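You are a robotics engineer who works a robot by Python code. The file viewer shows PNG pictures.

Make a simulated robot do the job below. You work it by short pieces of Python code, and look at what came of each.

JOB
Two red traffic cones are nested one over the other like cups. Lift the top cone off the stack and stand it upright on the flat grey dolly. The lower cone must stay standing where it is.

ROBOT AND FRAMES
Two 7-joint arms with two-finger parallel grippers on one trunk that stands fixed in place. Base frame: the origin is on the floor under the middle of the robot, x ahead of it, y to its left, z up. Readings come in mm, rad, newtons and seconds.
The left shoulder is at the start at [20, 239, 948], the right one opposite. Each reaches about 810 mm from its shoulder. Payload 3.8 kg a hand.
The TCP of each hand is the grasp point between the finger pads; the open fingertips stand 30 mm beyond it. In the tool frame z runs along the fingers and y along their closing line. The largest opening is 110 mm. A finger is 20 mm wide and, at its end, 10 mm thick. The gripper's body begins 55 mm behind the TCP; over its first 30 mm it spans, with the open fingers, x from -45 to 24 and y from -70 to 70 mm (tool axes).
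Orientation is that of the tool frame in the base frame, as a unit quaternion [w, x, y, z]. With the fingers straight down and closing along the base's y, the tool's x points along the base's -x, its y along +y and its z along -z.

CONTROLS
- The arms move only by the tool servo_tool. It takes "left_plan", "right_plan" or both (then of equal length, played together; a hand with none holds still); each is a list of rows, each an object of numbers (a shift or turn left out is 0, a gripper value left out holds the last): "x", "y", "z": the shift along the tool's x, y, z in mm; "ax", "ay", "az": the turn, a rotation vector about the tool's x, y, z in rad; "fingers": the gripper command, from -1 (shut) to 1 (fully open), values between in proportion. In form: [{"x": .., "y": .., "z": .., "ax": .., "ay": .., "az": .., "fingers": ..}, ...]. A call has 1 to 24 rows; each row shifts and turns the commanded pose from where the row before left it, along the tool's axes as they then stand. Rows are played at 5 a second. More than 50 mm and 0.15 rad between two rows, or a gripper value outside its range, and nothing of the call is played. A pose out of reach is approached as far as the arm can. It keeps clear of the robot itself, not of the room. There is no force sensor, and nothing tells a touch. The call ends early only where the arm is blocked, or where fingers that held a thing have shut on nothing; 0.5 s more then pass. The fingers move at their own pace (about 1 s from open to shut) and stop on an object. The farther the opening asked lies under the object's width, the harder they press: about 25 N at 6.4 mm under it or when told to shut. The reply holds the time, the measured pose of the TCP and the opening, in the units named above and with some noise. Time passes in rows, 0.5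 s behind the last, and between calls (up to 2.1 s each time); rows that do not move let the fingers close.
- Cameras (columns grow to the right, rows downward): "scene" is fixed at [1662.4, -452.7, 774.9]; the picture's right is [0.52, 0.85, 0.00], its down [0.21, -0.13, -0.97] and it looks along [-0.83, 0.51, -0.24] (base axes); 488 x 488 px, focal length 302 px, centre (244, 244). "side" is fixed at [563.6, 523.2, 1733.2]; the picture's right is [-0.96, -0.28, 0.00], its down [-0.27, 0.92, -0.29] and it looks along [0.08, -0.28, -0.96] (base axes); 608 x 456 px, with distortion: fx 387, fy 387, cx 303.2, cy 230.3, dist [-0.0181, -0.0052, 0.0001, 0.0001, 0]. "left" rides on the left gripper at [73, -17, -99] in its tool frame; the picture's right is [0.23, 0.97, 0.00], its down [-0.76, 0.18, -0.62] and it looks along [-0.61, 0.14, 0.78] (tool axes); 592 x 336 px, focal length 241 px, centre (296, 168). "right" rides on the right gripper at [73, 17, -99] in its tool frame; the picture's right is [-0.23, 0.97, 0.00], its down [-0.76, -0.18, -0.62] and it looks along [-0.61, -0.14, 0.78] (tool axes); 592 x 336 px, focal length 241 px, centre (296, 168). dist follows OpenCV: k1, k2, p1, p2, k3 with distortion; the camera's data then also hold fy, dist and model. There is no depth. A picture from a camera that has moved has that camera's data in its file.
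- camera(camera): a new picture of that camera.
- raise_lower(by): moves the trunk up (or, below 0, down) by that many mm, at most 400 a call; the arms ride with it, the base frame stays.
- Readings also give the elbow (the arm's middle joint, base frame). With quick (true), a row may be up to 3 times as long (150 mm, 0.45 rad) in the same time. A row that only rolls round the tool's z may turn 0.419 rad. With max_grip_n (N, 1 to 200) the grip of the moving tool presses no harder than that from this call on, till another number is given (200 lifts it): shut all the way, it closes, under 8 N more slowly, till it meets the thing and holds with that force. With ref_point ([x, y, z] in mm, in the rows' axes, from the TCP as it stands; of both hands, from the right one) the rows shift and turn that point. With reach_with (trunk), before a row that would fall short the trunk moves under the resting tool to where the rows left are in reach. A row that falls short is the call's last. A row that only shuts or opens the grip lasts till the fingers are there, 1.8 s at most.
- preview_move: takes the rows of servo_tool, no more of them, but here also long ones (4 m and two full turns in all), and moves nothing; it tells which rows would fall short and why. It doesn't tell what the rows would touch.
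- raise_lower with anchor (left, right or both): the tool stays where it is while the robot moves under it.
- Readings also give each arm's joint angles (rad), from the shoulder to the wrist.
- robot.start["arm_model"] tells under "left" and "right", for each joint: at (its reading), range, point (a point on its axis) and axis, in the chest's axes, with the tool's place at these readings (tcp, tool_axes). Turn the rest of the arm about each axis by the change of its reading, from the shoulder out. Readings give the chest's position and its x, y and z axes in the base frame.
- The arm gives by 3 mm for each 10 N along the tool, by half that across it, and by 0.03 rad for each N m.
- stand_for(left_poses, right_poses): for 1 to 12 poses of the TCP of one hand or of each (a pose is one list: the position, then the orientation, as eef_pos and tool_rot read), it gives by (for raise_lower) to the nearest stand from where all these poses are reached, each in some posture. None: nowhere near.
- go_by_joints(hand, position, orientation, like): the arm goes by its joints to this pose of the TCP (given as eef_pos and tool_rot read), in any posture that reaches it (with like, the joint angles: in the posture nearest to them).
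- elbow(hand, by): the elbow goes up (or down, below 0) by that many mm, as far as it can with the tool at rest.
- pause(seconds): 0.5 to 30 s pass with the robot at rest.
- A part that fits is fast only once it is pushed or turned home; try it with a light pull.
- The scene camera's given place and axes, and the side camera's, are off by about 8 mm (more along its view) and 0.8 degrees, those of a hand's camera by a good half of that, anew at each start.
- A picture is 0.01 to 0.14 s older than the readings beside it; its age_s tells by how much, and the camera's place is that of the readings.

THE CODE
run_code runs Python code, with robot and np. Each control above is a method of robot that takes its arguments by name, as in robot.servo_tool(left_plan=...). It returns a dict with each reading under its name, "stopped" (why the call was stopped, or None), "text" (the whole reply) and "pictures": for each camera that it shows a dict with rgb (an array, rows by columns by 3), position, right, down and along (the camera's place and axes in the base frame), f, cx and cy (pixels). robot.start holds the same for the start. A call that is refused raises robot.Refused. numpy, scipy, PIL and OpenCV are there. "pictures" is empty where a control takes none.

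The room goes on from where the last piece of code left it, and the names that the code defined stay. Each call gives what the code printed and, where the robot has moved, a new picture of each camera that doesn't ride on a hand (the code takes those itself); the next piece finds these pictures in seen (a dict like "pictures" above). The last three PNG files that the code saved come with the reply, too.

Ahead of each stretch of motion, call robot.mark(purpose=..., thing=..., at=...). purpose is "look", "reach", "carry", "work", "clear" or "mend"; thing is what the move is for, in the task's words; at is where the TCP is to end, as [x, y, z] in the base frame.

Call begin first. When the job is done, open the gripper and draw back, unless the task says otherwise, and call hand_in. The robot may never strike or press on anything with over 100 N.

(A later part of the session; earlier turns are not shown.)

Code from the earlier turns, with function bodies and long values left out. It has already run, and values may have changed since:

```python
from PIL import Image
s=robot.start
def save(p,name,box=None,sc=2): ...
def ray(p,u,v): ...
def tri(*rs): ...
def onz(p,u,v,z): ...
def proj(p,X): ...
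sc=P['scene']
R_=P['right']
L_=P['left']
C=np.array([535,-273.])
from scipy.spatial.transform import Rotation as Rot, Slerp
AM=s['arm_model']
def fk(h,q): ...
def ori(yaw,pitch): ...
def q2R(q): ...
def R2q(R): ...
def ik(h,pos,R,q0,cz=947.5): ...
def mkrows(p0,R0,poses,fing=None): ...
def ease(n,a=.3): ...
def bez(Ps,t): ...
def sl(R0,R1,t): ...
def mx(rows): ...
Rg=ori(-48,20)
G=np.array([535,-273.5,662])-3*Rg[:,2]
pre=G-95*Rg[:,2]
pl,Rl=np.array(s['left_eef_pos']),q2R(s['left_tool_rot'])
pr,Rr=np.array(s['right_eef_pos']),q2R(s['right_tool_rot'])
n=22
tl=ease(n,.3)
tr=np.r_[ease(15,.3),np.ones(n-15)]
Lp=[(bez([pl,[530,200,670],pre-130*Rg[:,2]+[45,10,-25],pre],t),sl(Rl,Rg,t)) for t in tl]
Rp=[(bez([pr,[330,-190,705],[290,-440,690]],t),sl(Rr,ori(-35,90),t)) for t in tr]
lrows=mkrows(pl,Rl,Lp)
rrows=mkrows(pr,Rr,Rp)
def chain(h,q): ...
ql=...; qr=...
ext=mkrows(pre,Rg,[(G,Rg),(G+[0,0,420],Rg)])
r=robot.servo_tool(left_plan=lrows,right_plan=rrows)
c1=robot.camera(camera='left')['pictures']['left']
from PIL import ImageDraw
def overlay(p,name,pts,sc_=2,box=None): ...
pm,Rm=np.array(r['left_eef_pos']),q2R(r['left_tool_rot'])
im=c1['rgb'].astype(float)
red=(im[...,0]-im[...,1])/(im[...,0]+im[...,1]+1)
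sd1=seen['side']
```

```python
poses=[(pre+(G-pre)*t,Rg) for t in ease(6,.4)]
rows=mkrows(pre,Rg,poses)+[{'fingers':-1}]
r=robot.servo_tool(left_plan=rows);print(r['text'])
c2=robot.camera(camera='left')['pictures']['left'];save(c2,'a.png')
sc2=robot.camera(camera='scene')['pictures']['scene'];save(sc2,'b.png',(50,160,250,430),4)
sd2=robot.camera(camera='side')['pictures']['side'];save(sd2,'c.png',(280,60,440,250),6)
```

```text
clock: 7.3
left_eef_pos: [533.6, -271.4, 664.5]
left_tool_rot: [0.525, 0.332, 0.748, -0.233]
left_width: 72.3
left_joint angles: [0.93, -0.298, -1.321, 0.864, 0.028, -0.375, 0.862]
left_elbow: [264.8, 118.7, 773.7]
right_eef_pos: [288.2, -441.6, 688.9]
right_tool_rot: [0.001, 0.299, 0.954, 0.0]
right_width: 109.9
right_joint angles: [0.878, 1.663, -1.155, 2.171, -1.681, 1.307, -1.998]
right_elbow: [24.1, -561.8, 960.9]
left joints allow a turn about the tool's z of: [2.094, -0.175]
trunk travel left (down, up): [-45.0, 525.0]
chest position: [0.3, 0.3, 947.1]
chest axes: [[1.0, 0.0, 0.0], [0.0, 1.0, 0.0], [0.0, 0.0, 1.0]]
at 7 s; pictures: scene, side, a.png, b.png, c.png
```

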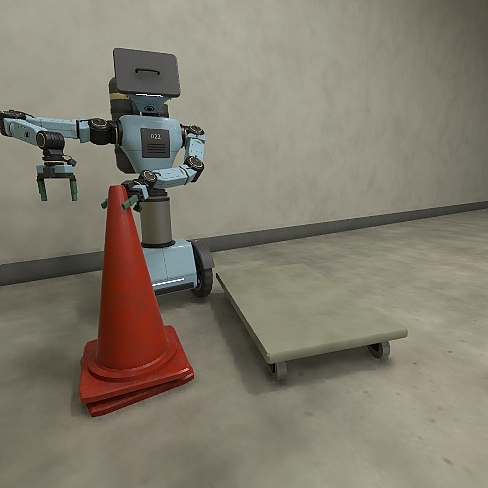

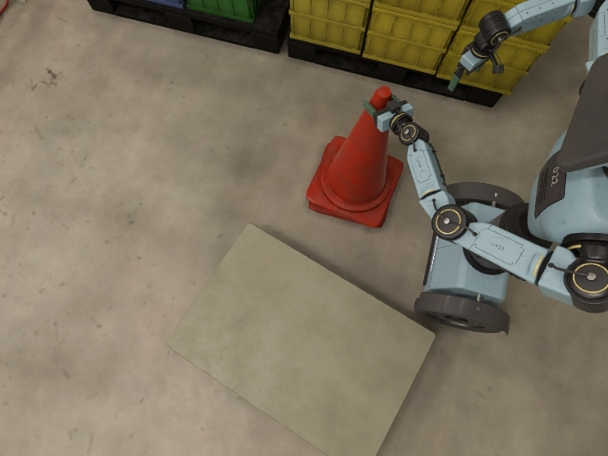

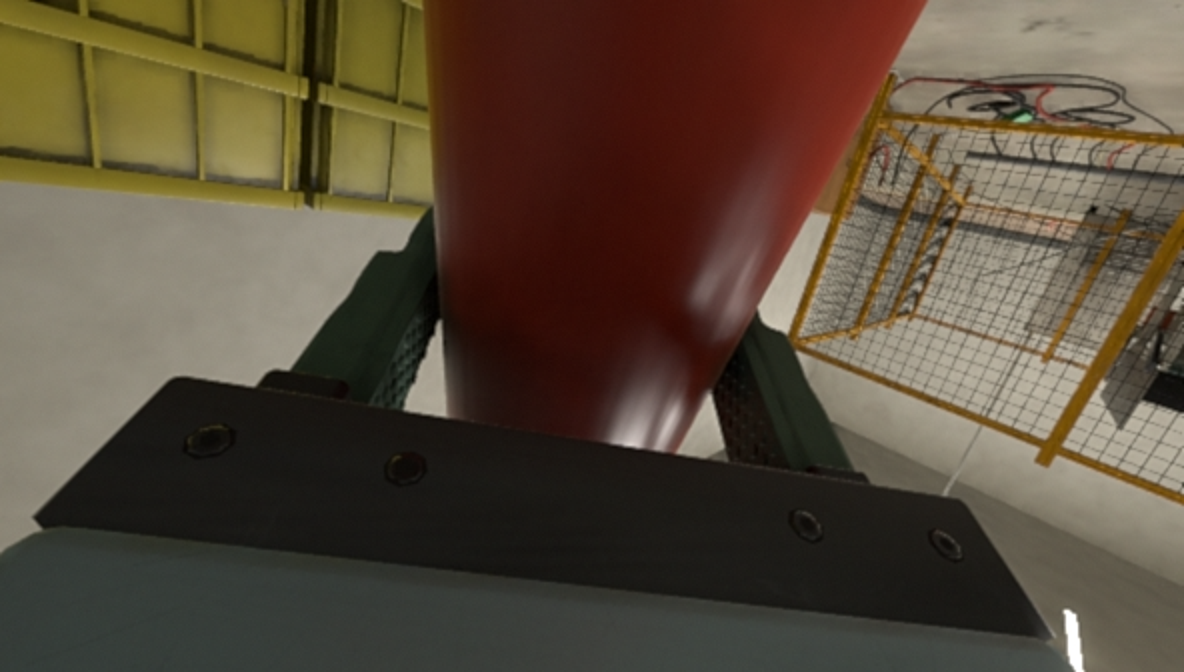

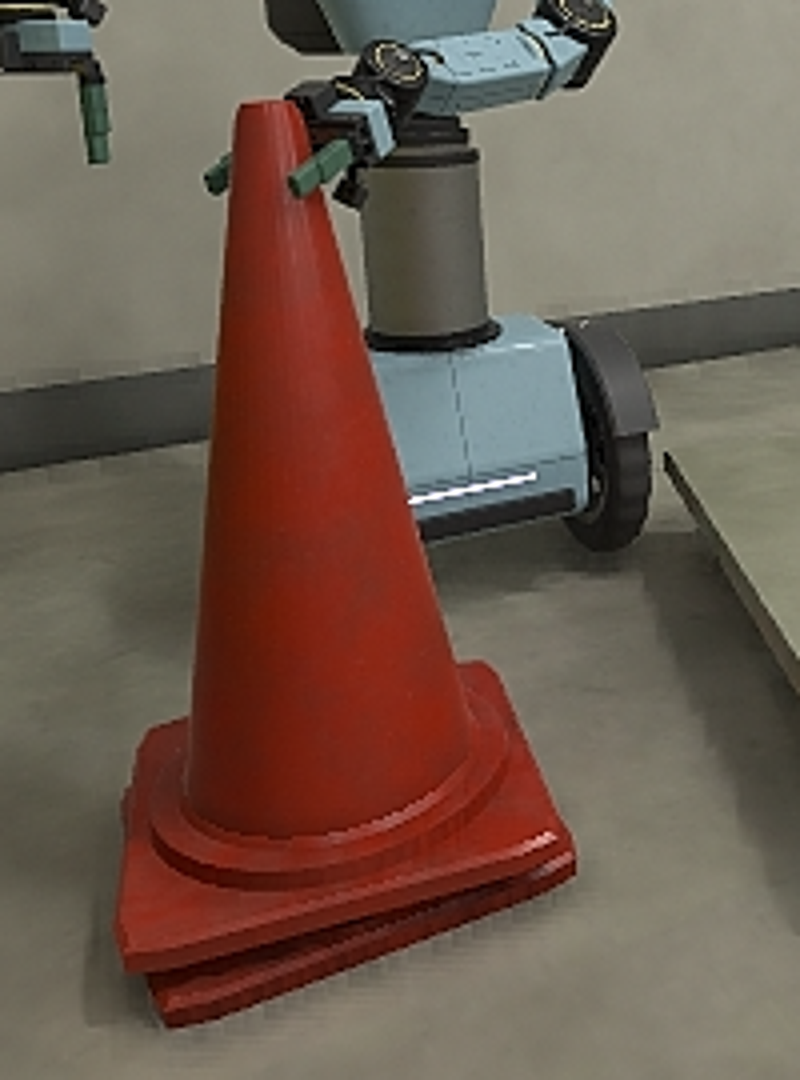

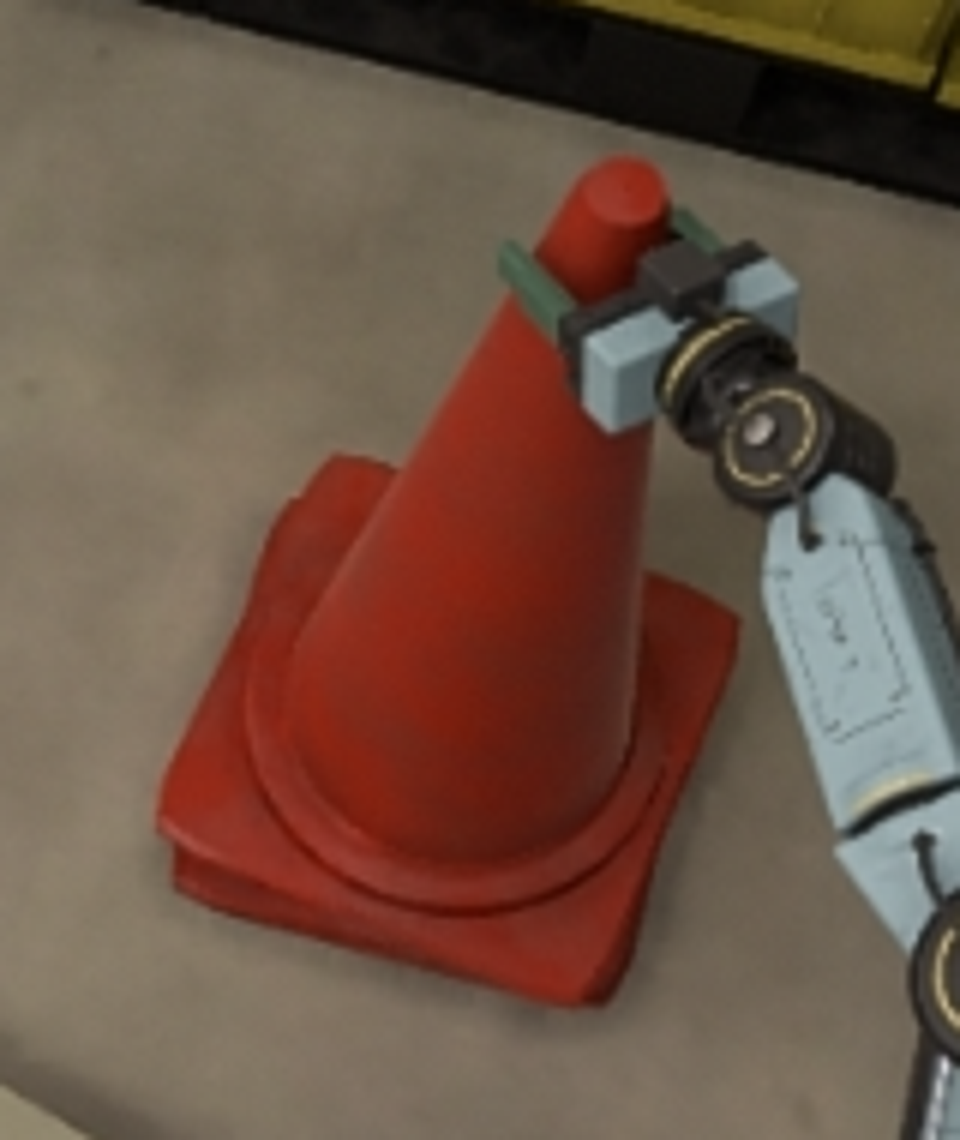

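```python
robot.mark(purpose="carry",thing="top cone",at=[560,500,780])
poses=[(G+np.array([0,0,100])*t,Rg) for t in ease(8,.45)]
r=robot.servo_tool(left_plan=mkrows(G,Rg,poses));print(r['text']);cmd=G+[0,0,100]
c3=robot.camera(camera='left')['pictures']['left'];save(c3,'a.png')
sc3=robot.camera(camera='scene')['pictures']['scene'];save(sc3,'b.png',(50,130,250,430),4)
```

```text
clock: 9.5
left_eef_pos: [533.5, -270.1, 763.5]
left_tool_rot: [0.525, 0.332, 0.748, -0.233]
left_width: 72.3
left_joint angles: [1.11, -0.225, -1.333, 1.115, 0.255, -0.602, 0.819]
left_elbow: [298.9, 139.5, 818.9]
right_eef_pos: [288.6, -441.7, 688.6]
right_tool_rot: [0.001, 0.299, 0.954, 0.0]
right_width: 109.9
right_joint angles: [0.878, 1.663, -1.155, 2.171, -1.679, 1.307, -1.998]
right_elbow: [24.1, -561.8, 960.9]
left joints allow a turn about the tool's z of: [5.236, -0.873]
trunk travel left (down, up): [-45.0, 525.0]
chest position: [0.8, 0.0, 946.9]
chest axes: [[1.0, 0.0, -0.0006], [0.0, 1.0, 0.0003], [0.0006, -0.0003, 1.0]]
at 10 s; pictures: scene, side, a.png, b.png
```

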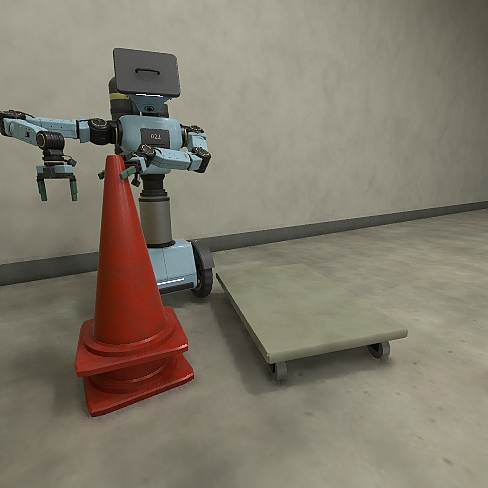

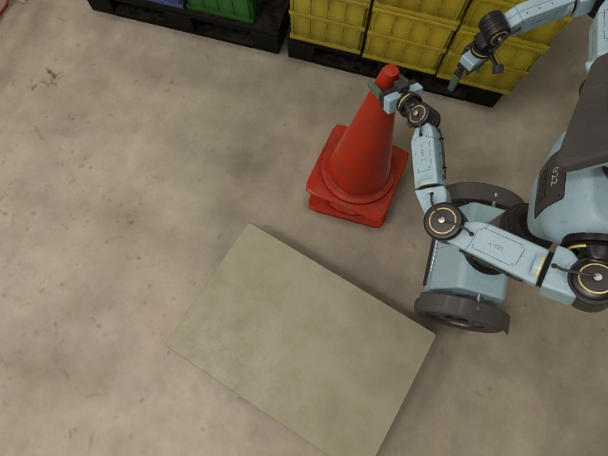

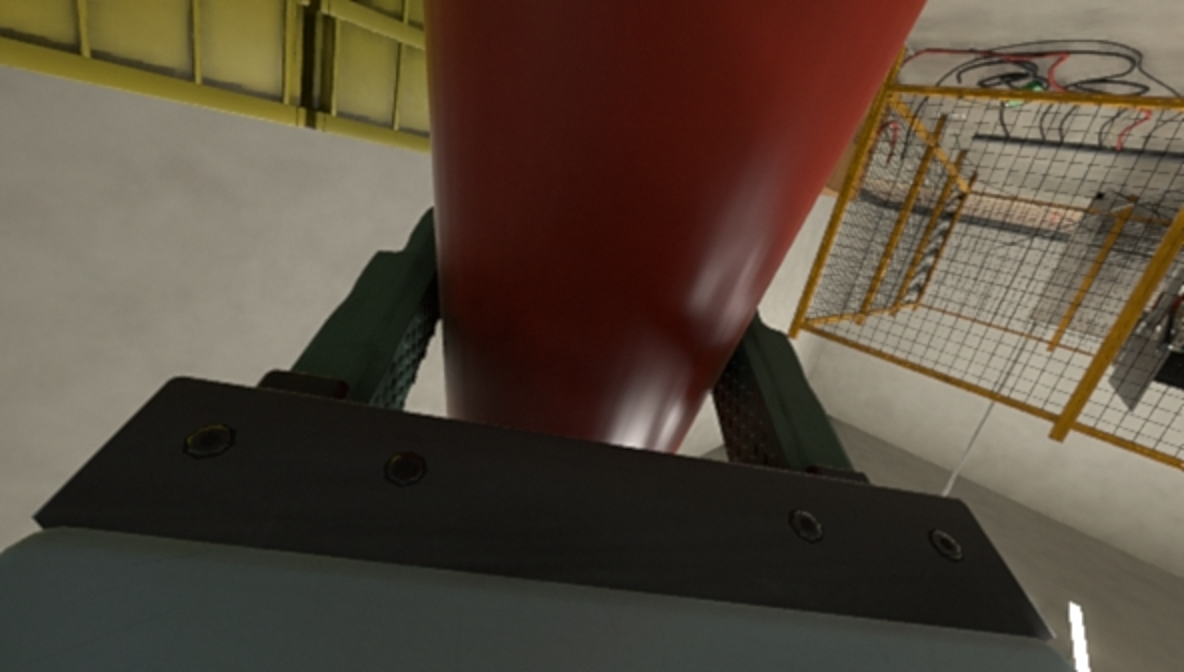

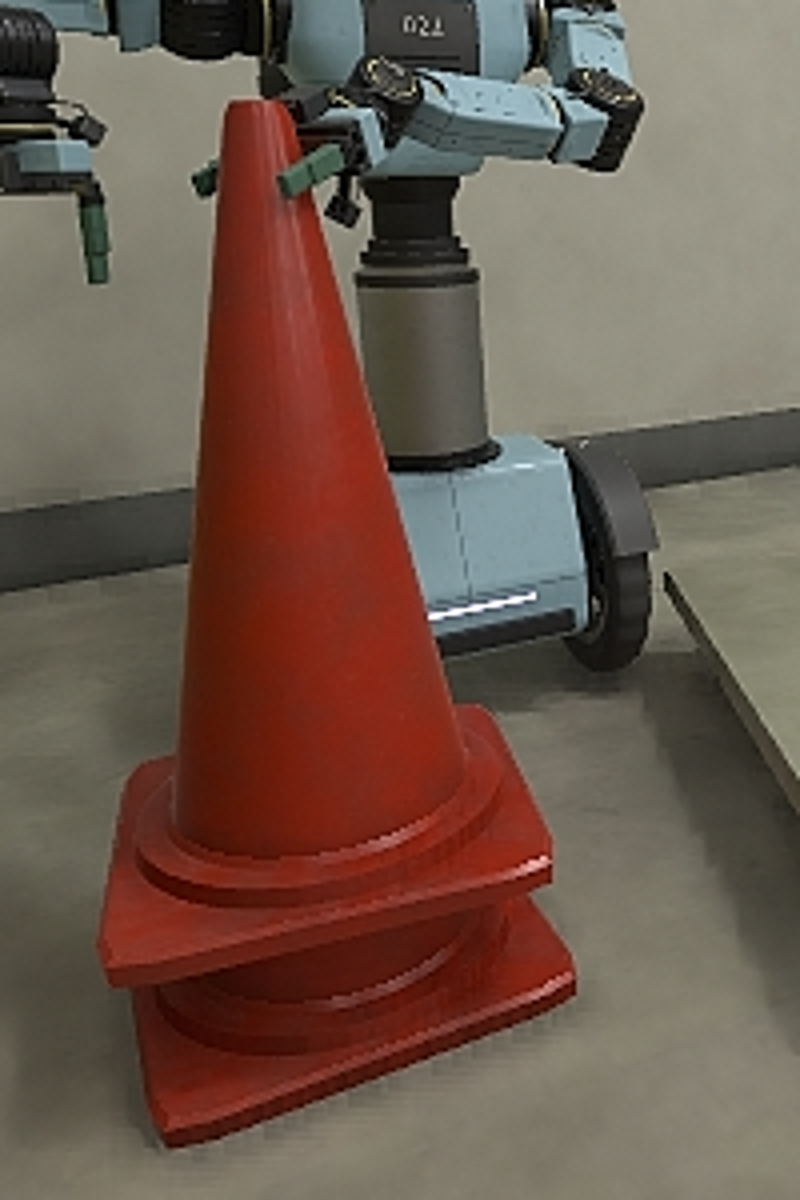

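```python
q=np.array(r['left_joint angles']);ok=True
for p_,y_ in [([533,-271,1200],-48),([533,-271,1363],-48),([580,0,1363],-22),([580,300,1300],8),([545,505,1100],34),([545,505,900],34),([545,505,760],34),([440,435,810],34)]:
    q,e=ik('left',np.array(p_,float),ori(y_,20),q,cz=1227);print(p_,q.round(2),round(e,1));ok&=e<2
if ok:
    r=robot.raise_lower(by=280);print(r['text'])
    if r['stopped'] is None and abs(r['left_width']-72.3)<2:
        cmd=cmd+[0,0,280]
        rows=mkrows(cmd,Rg,[(cmd+np.array([0,0,320])*t,Rg) for t in ease(13,.35)]);print(mx(rows))
        r=robot.servo_tool(left_plan=rows);print(r['text']);cmd=cmd+[0,0,320]
    c4=robot.camera(camera='left')['pictures']['left'];save(c4,'a.png')
    sc4=robot.camera(camera='scene')['pictures']['scene'];save(sc4,'b.png',(0,0,300,430),3)
```

```text
[533, -271, 1200] [ 1.65 -0.19 -1.55  1.19  0.72 -0.66  1.01] 0.1
[533, -271, 1363] [ 2.04 -0.26 -1.56  0.93  1.37 -0.65  0.67] 0.2
[580, 0, 1363] [ 2.1   0.39 -1.65  1.6   1.02 -0.94  1.14] 0.0
[580, 300, 1300] [ 2.08  0.98 -1.77  1.9   0.78 -1.13  1.26] 0.0
[545, 505, 1100] [ 1.75  1.28 -1.98  1.87  0.26 -1.12  1.68] 0.0
[545, 505, 900] [ 1.3   1.04 -2.05  1.53 -0.12 -1.05  2.21] 0.0
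[545, 505, 760] [ 0.97  0.72 -2.05  0.97 -0.27 -0.92  2.55] 0.0
[440, 435, 810] [ 1.02  0.97 -2.08  1.69 -0.3  -1.39  2.41] 0.0
clock: 13.2
left_eef_pos: [533.2, -270.2, 1041.9]
left_tool_rot: [0.526, 0.331, 0.748, -0.232]
left_width: 72.3
left_joint angles: [1.117, -0.223, -1.349, 1.114, 0.251, -0.599, 0.84]
left_elbow: [298.0, 138.3, 1098.6]
right_eef_pos: [288.7, -441.8, 968.9]
right_tool_rot: [0.001, 0.299, 0.954, 0.0]
right_width: 109.9
right_joint angles: [0.883, 1.662, -1.164, 2.169, -1.682, 1.306, -1.997]
right_elbow: [26.6, -563.5, 1239.7]
trunk travel left (down, up): [-325.0, 245.0]
chest position: [-0.3, -0.8, 1228.7]
chest axes: [[1.0, 0.0, -0.0006], [0.0, 1.0, 0.0001], [0.0006, -0.0001, 1.0]]
(np.float64(37.862142681605974), np.float64(0.0))
clock: 16.9
left_eef_pos: [533.0, -273.0, 1364.2]
left_tool_rot: [0.525, 0.332, 0.749, -0.232]
left_width: 72.3
left_joint angles: [1.744, -0.34, -1.031, 0.935, 0.88, -0.935, 0.497]
left_elbow: [305.3, 107.5, 1294.8]
right_eef_pos: [288.5, -442.1, 969.3]
right_tool_rot: [0.001, 0.299, 0.954, 0.0]
right_width: 109.9
right_joint angles: [0.881, 1.662, -1.164, 2.169, -1.682, 1.304, -1.997]
right_elbow: [25.5, -562.0, 1238.1]
left joints allow a turn about the tool's z of: [3.665, -2.618]
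trunk travel left (down, up): [-325.0, 245.0]
chest position: [0.8, -0.5, 1230.4]
chest axes: [[1.0, 0.0, -0.0006], [0.0, 1.0, 0.0004], [0.0006, -0.0004, 1.0]]
at 17 s; pictures: scene, side, a.png, b.png
```

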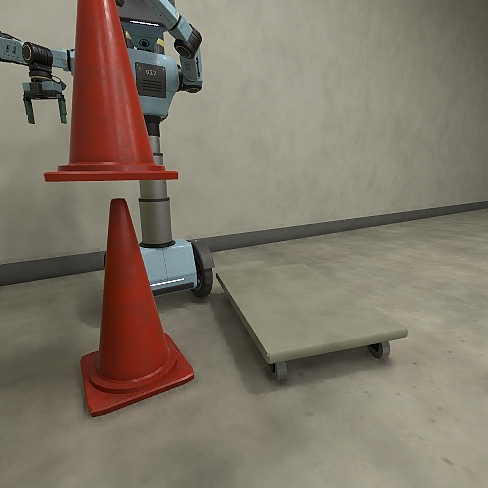

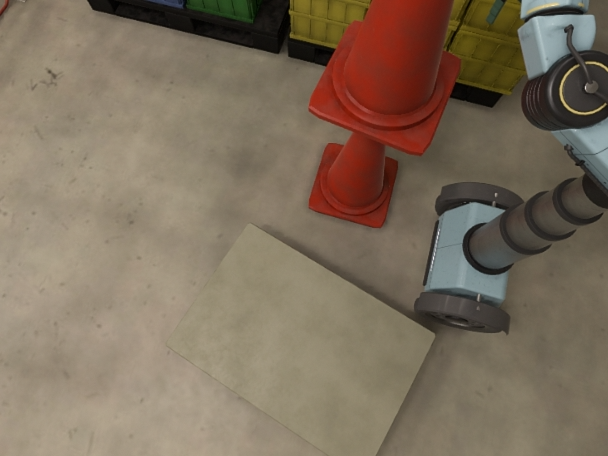

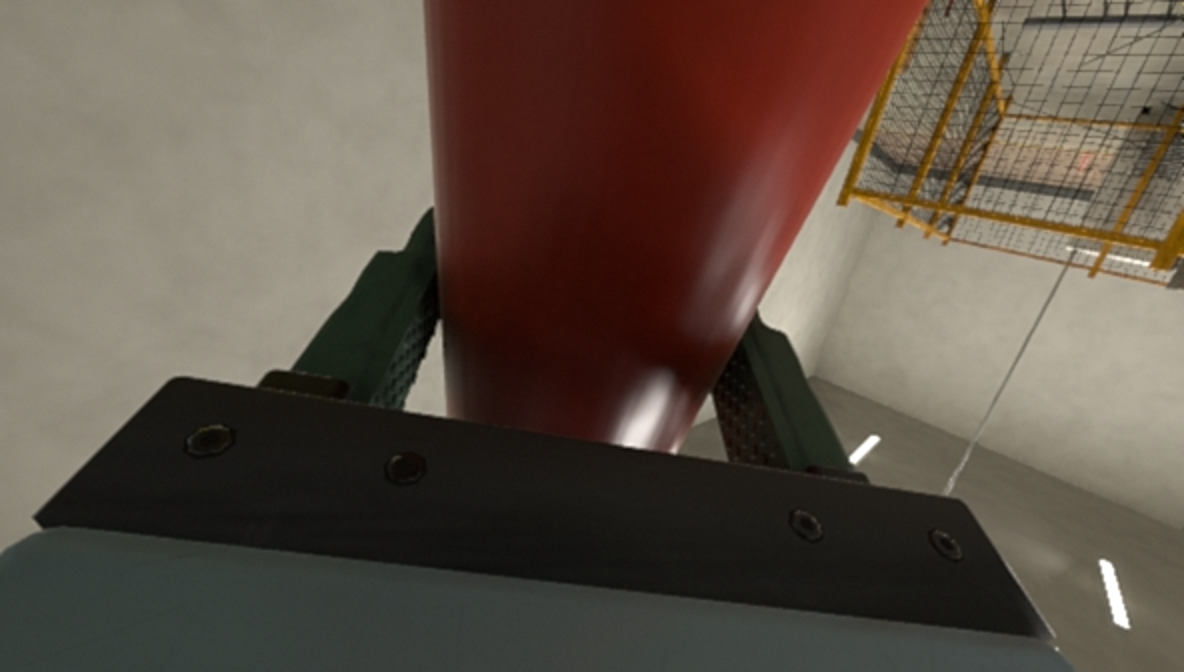

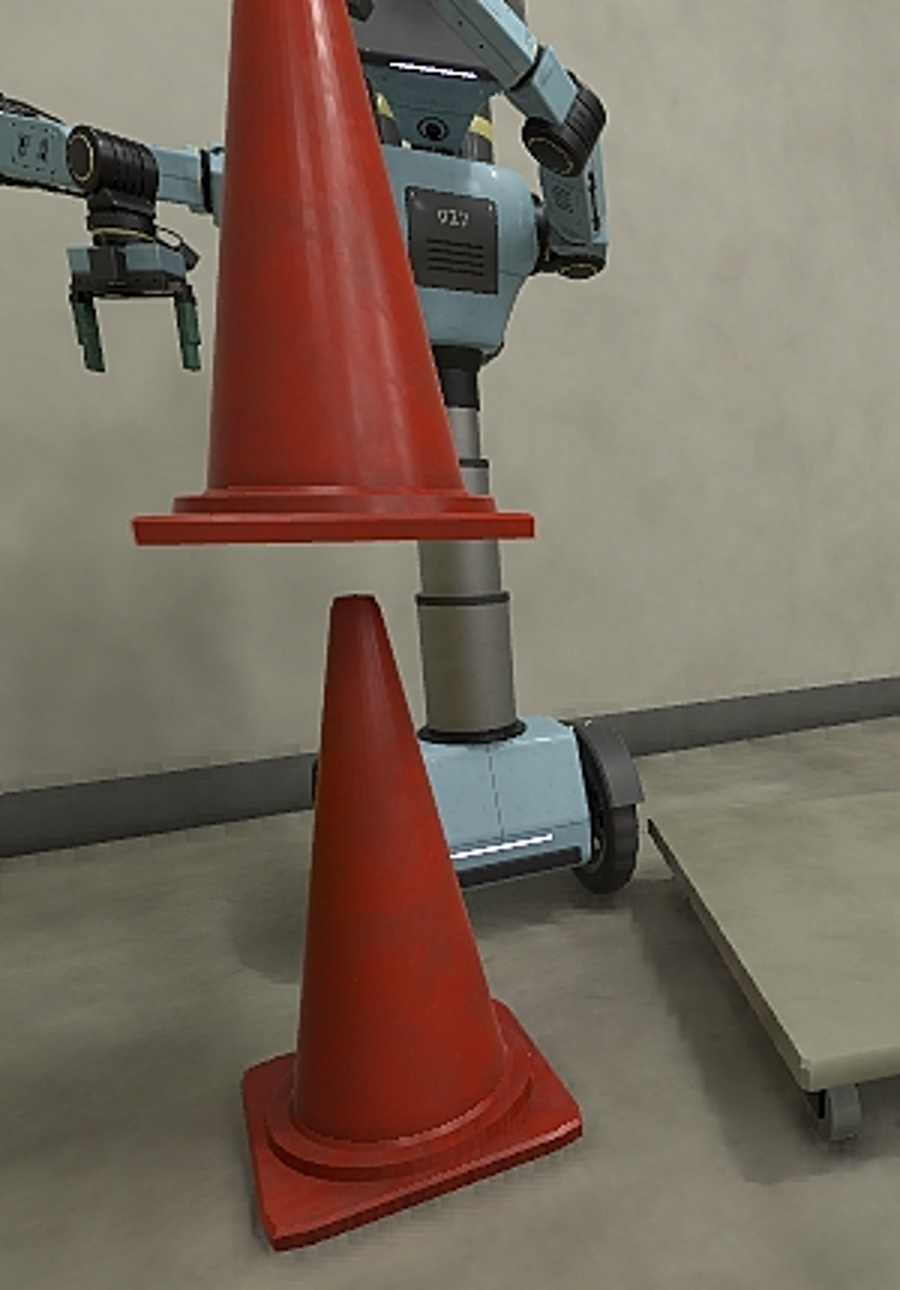

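```python
def zat(p,u,v,Cxy):
    o,d=ray(p,u,v); t=(np.array(Cxy)-o[:2])@d[:2]/(d[:2]@d[:2]); return (o+t*d).round(1)
print('lower tip',zat(sc4,353/3,596/3,C),'upper tip at start',zat(sc,50+266/4,160+102/4,C))
T=np.array([548,505,1130.])
ts=np.linspace(0,1,400);B=np.array([bez([cmd,[590,50,1368],[600,330,1385],[555,490,1340],T],t) for t in ts])
Ls=np.r_[0,np.cumsum(np.linalg.norm(np.diff(B,axis=0),axis=1))]
poses=[]
for e_ in ease(24,.22):
    p_=np.array([np.interp(e_*Ls[-1],Ls,B[:,k]) for k in range(3)]);poses.append((p_,ori(-48+82*e_,20)))
rows=mkrows(cmd,Rg,poses);print(Ls[-1],mx(rows));print(np.array([p for p,_ in poses]).round())
pv=robot.preview_move(left_plan=rows)['text'];print(pv)
pv2=robot.preview_move(left_plan=mkrows(cmd,Rg,poses[1::2]+[(np.array([548,505,760.]),ori(34,20))]))['text'];print(pv2)
if mx(rows)[0]<50 and 'every row' in pv and 'every row' in pv2 and all(p[2]>1345 for p,_ in poses if p[1]<70):
    r=robot.servo_tool(left_plan=rows);print(r['text']);cmd=T.copy();Rc=ori(34,20)
    c5=robot.camera(camera='left')['pictures']['left'];save(c5,'a.png')
    sc5=robot.camera(camera='scene')['pictures']['scene'];save(sc5,'b.png',(170,40,430,400),3)
    sd5=robot.camera(camera='side')['pictures']['side'];save(sd5,'c.png',None,2)
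```

```text
lower tip [ 534.7 -274.7  671.6] upper tip at start [ 534.8 -274.2  716.4]
902.8207522836456 (np.float64(48.234519936797376), np.float64(0.07646307242749355))
[[ 533. -270. 1363.]
 [ 535. -262. 1363.]
 [ 539. -240. 1364.]
 [ 544. -204. 1364.]
 [ 551. -159. 1365.]
 [ 558. -111. 1366.]
 [ 563.  -63. 1367.]
 [ 568.  -15. 1368.]
 [ 573.   33. 1368.]
 [ 576.   81. 1367.]
 [ 578.  129. 1366.]
 [ 580.  177. 1363.]
 [ 580.  225. 1359.]
 [ 579.  273. 1352.]
 [ 577.  320. 1342.]
 [ 573.  366. 1327.]
 [ 568.  408. 1306.]
 [ 562.  446. 1276.]
 [ 557.  475. 1238.]
 [ 552.  493. 1197.]
 [ 549.  501. 1162.]
 [ 548.  504. 1140.]
 [ 548.  505. 1131.]
 [ 548.  505. 1130.]]
every row is in reach
every row is in reach
clock: 23.1
left_eef_pos: [546.2, 505.9, 1129.5]
left_tool_rot: [0.549, -0.241, 0.783, 0.167]
left_width: 72.4
left_joint angles: [1.045, 1.272, -1.047, 1.88, 0.265, -1.206, 1.363]
left_elbow: [129.4, 541.1, 1180.9]
right_eef_pos: [287.9, -440.0, 969.4]
right_tool_rot: [0.001, 0.299, 0.954, 0.0]
right_width: 109.9
right_joint angles: [0.885, 1.663, -1.161, 2.171, -1.679, 1.309, -1.998]
right_elbow: [25.3, -561.5, 1240.3]
left joints allow a turn about the tool's z of: [4.538, -3.84]
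trunk travel left (down, up): [-325.0, 245.0]
chest position: [0.4, 0.5, 1228.9]
chest axes: [[1.0, 0.0, -0.0006], [0.0, 1.0, -0.0007], [0.0006, 0.0007, 1.0]]
at 23 s; pictures: scene, side, a.png, b.png, c.png
```

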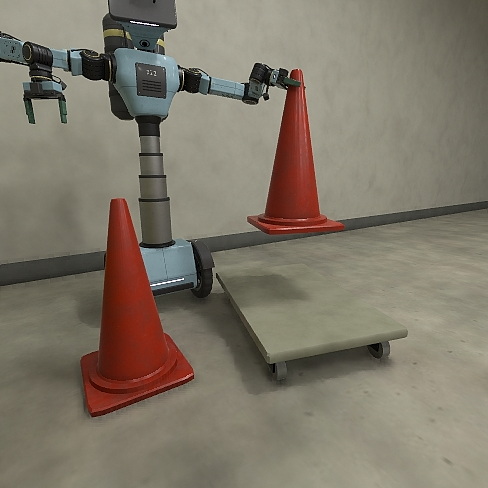

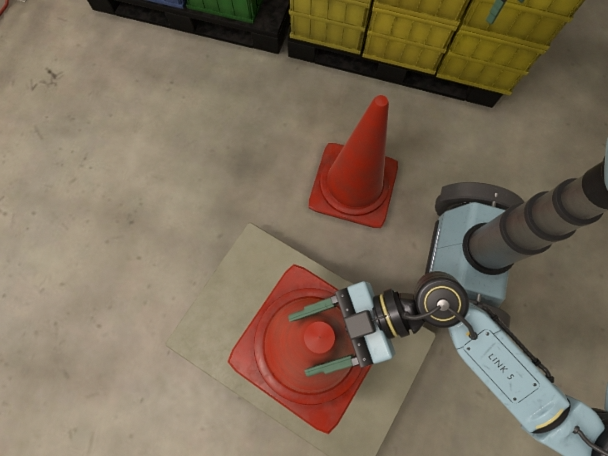

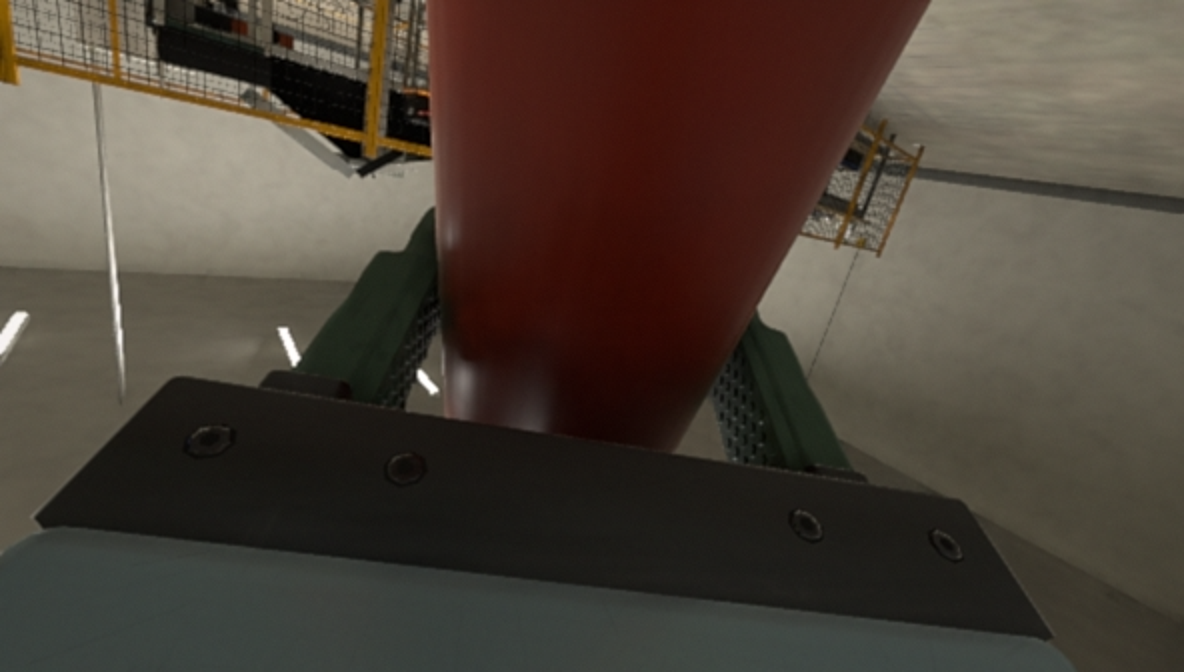

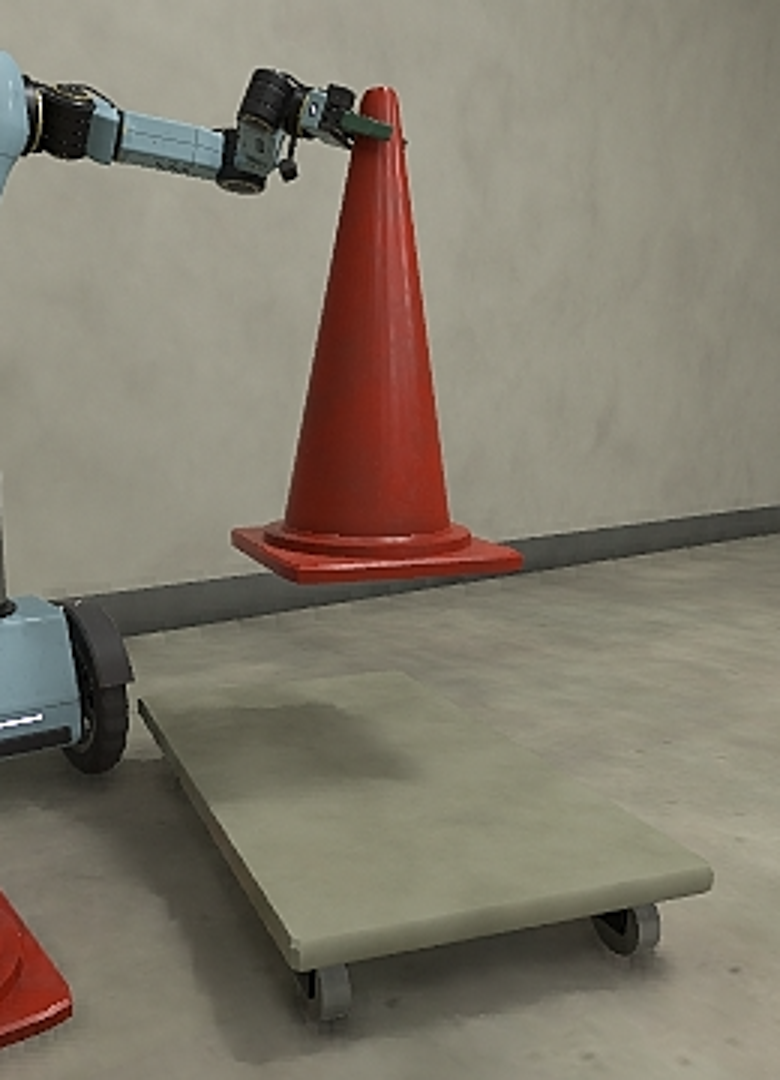

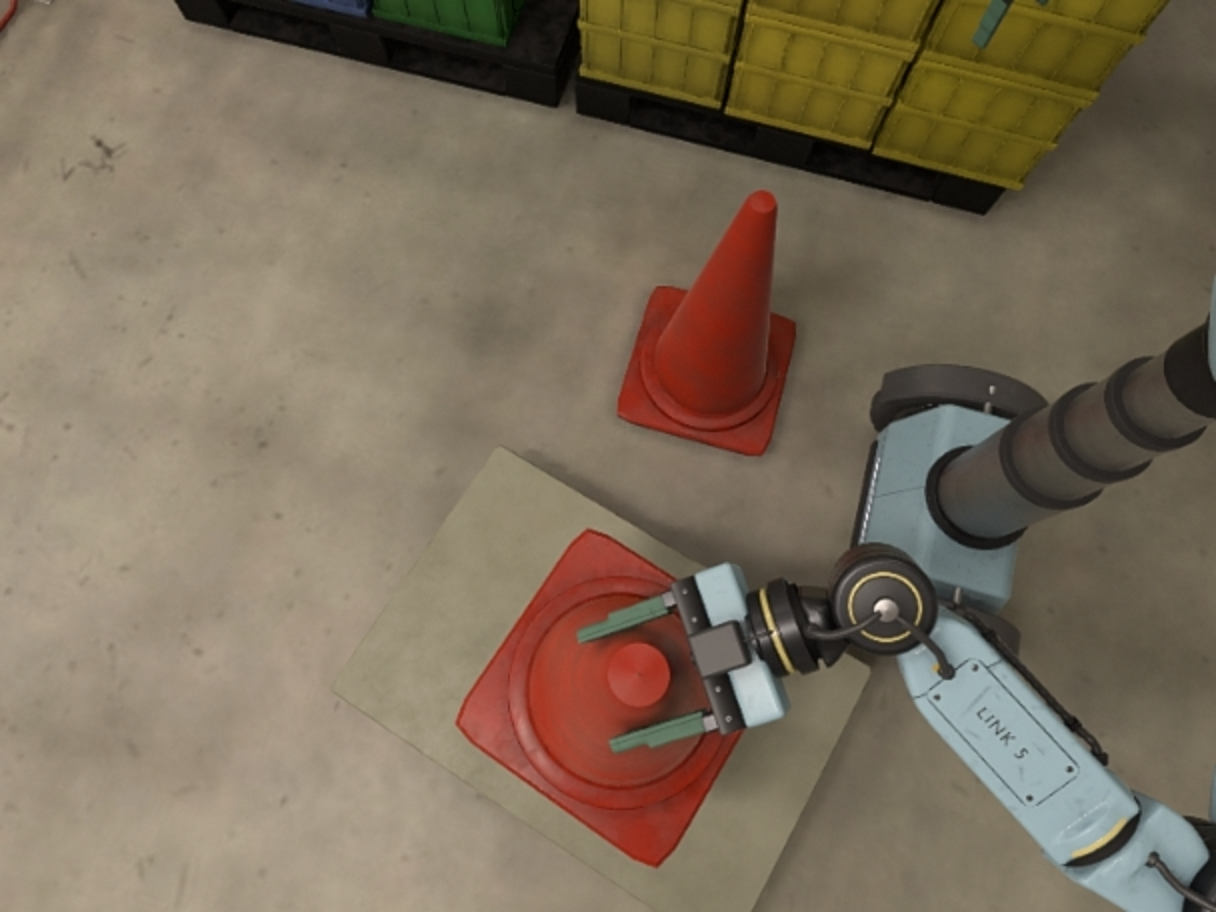

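```python
def avg(cam,n=6):
    ps=[robot.camera(camera=cam)['pictures'][cam] for _ in range(n)];p=dict(ps[-1]);p['rgb']=np.mean([x['rgb'] for x in ps],axis=0).astype(np.uint8);return p
sc6=avg('scene',3);sd6=avg('side',3)
def tile(items,name,k=14,h=14):
    ims=[]
    for p,u,v in items:
        im=Image.fromarray(p['rgb']).crop((u-h,v-h,u+h,v+h)).resize((2*h*k,2*h*k),Image.BICUBIC)
        d=ImageDraw.Draw(im);d.ellipse([h*k-2,h*k-2,h*k+2,h*k+2],fill=(0,255,255));ims.append(np.array(im))
    Image.fromarray(np.hstack(ims)).save(name)
tile([(sc6,268,354),(sd6,250,224),(R_,374,153),(L_,195,159)],'a.png')
tile([(sc6,407,329),(sd6,167,345),(sc6,216,273),(sd1,435,334)],'b.png')
tile([(sc6,269,230),(sd6,293,265),(sc6,343,226),(sd6,229,361)],'c.png')
print(tri(ray(sc6,268,354),ray(sd6,250,224),ray(R_,374,153),ray(L_,195,159)), tri(ray(R_,374,153),ray(L_,195,159)))
print(tri(ray(sc6,269,230),ray(sd6,293,265)),tri(ray(sc6,343.5,225.5),ray(sd6,229,361)))
```

```text
(array([921.1, 102.9, 150.4]), [3.2, 3.6, 3.9, 1.1]) (array([914.2, 104.5, 157.8]), [1.3, 1.3])
(array([661.9, 289.2, 522.5]), [5.0, 5.0]) (array([761.7, 623.3, 525.7]), [2.0, 2.0])
at 23 s; pictures: a.png, b.png, c.png
```

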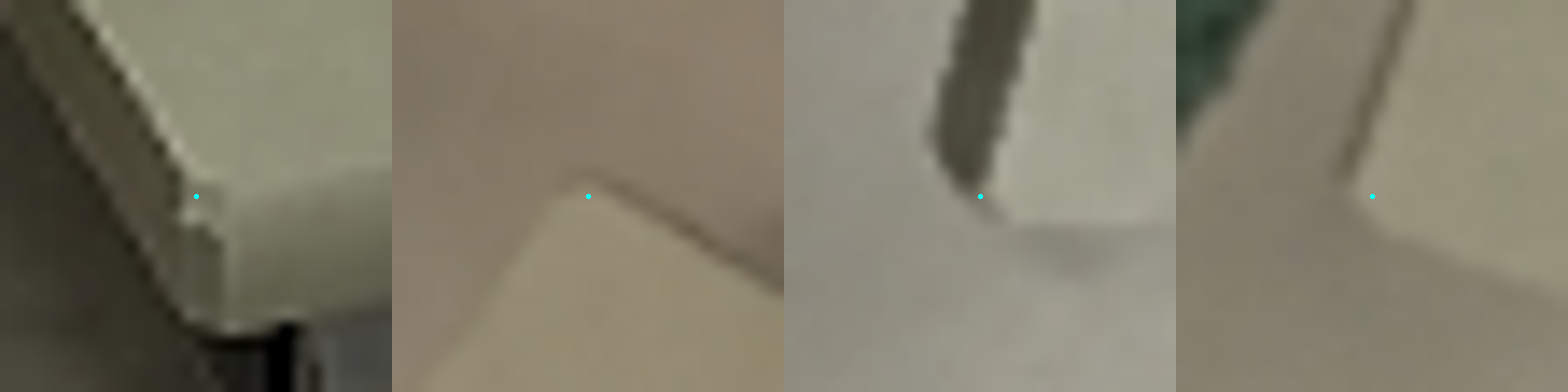

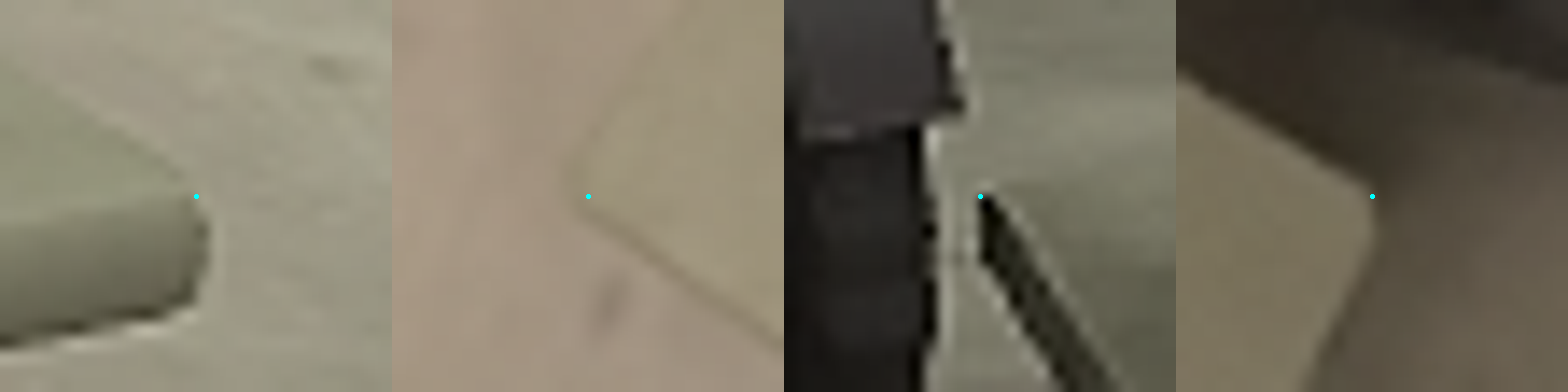

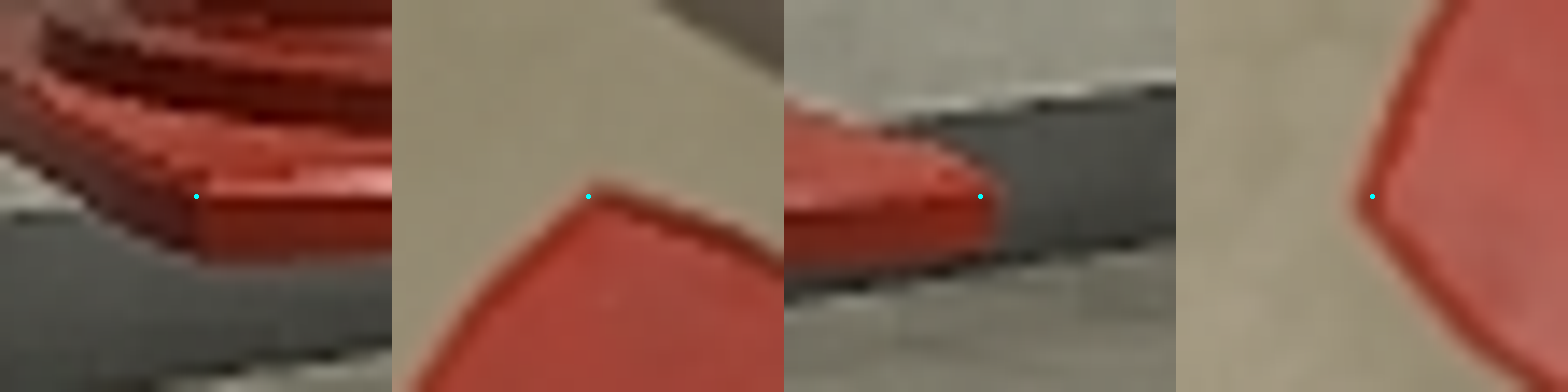

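```python
st=np.array([6,20,34,42,44,44,42,37,30,22,14,9,5,3,2,1.]);print(st.sum())
poses=[(cmd-[0,0,z],Rc) for z in np.cumsum(st)]
r=robot.servo_tool(left_plan=mkrows(cmd,Rc,poses));print(r['text']);cmd=poses[-1][0]
c7=robot.camera(camera='left')['pictures']['left'];save(c7,'a.png')
sc7=avg('scene',2);save(sc7,'b.png',(200,140,420,390),4)
```

```text
355.0
clock: 26.4
left_eef_pos: [546.9, 504.8, 781.0]
left_tool_rot: [0.549, -0.24, 0.782, 0.17]
left_width: 72.0
left_joint angles: [0.613, 0.787, -1.237, 1.063, -0.525, -0.834, 2.122]
left_elbow: [170.4, 450.1, 1033.5]
right_eef_pos: [286.0, -442.6, 969.5]
right_tool_rot: [0.001, 0.299, 0.954, 0.001]
right_width: 109.9
right_joint angles: [0.883, 1.663, -1.162, 2.169, -1.681, 1.307, -1.998]
right_elbow: [24.4, -561.7, 1238.9]
left joints allow a turn about the tool's z of: [5.76, -5.585]
trunk travel left (down, up): [-325.0, 245.0]
chest position: [-0.8, -0.2, 1228.9]
chest axes: [[1.0, 0.0, 0.0004], [0.0, 1.0, 0.0004], [-0.0004, -0.0004, 1.0]]
at 26 s; pictures: scene, side, a.png, b.png
```

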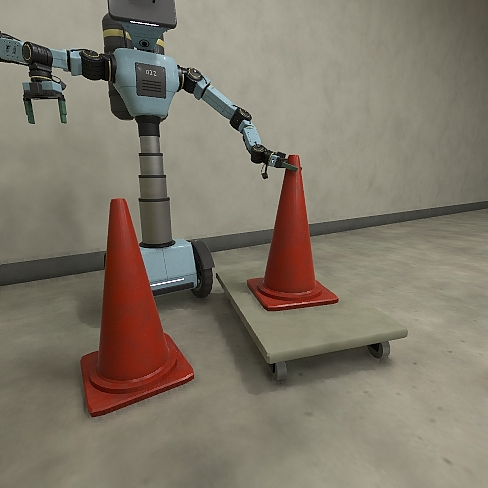

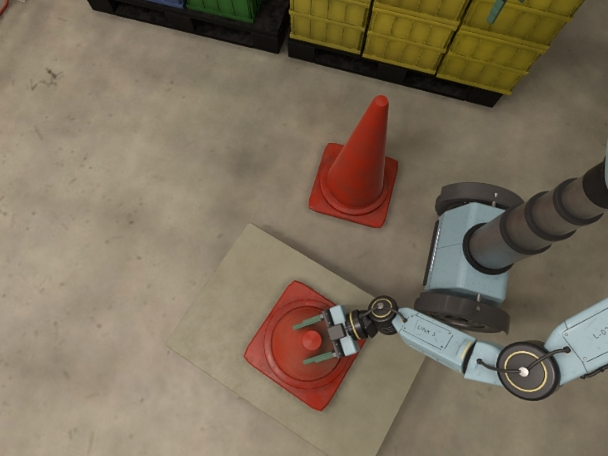

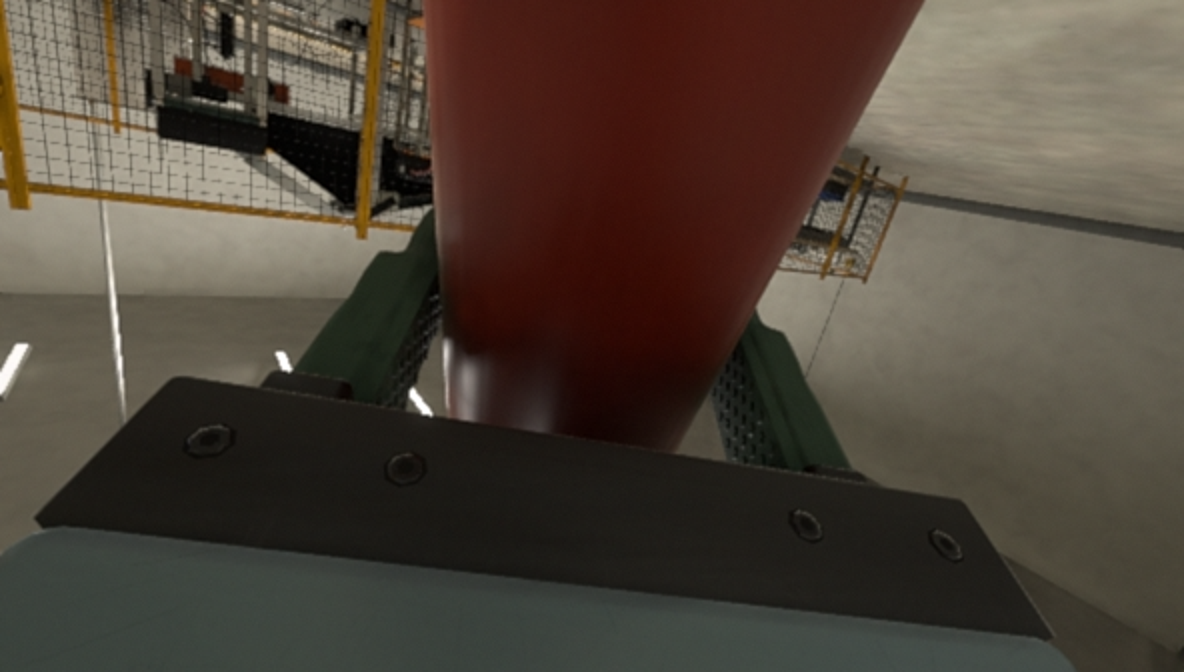

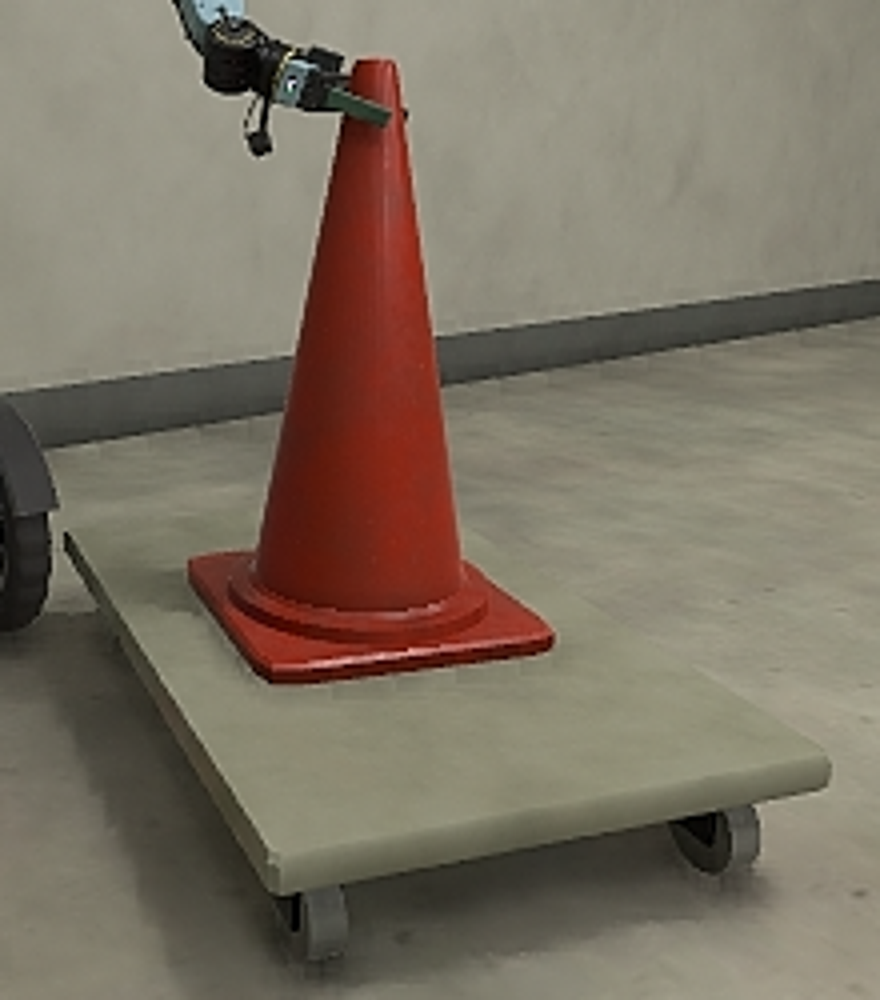

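```python
E=cmd-140*Rc[:,2]+[0,0,40]
robot.mark(purpose="clear",thing="top cone",at=[float(v) for v in E])
rows=[{'fingers':1}]+mkrows(cmd,Rc,[(cmd+(E-cmd)*t,Rc) for t in ease(7,.4)])
r=robot.servo_tool(left_plan=rows);print(r['text'])
sc8=avg('scene',2);sd8=avg('side',2);save(sc8,'a.png',(60,100,420,430),3);save(sd8,'b.png',None,2)
```

```text
clock: 29.3
left_eef_pos: [438.0, 429.4, 861.1]
left_tool_rot: [0.549, -0.24, 0.782, 0.17]
left_width: 109.6
left_joint angles: [0.457, 1.086, -1.227, 1.869, -0.431, -1.326, 1.981]
left_elbow: [104.4, 513.0, 1078.1]
right_eef_pos: [286.3, -442.2, 969.5]
right_tool_rot: [0.001, 0.299, 0.954, 0.0]
right_width: 109.9
right_joint angles: [0.883, 1.663, -1.162, 2.169, -1.681, 1.307, -1.998]
right_elbow: [24.4, -561.7, 1238.9]
left joints allow a turn about the tool's z of: [5.585, -3.316]
trunk travel left (down, up): [-325.0, 245.0]
chest position: [-0.4, 0.2, 1229.0]
chest axes: [[1.0, 0.0, 0.0], [0.0, 1.0, 0.0], [0.0, 0.0, 1.0]]
at 29 s; pictures: scene, side, a.png, b.png
```

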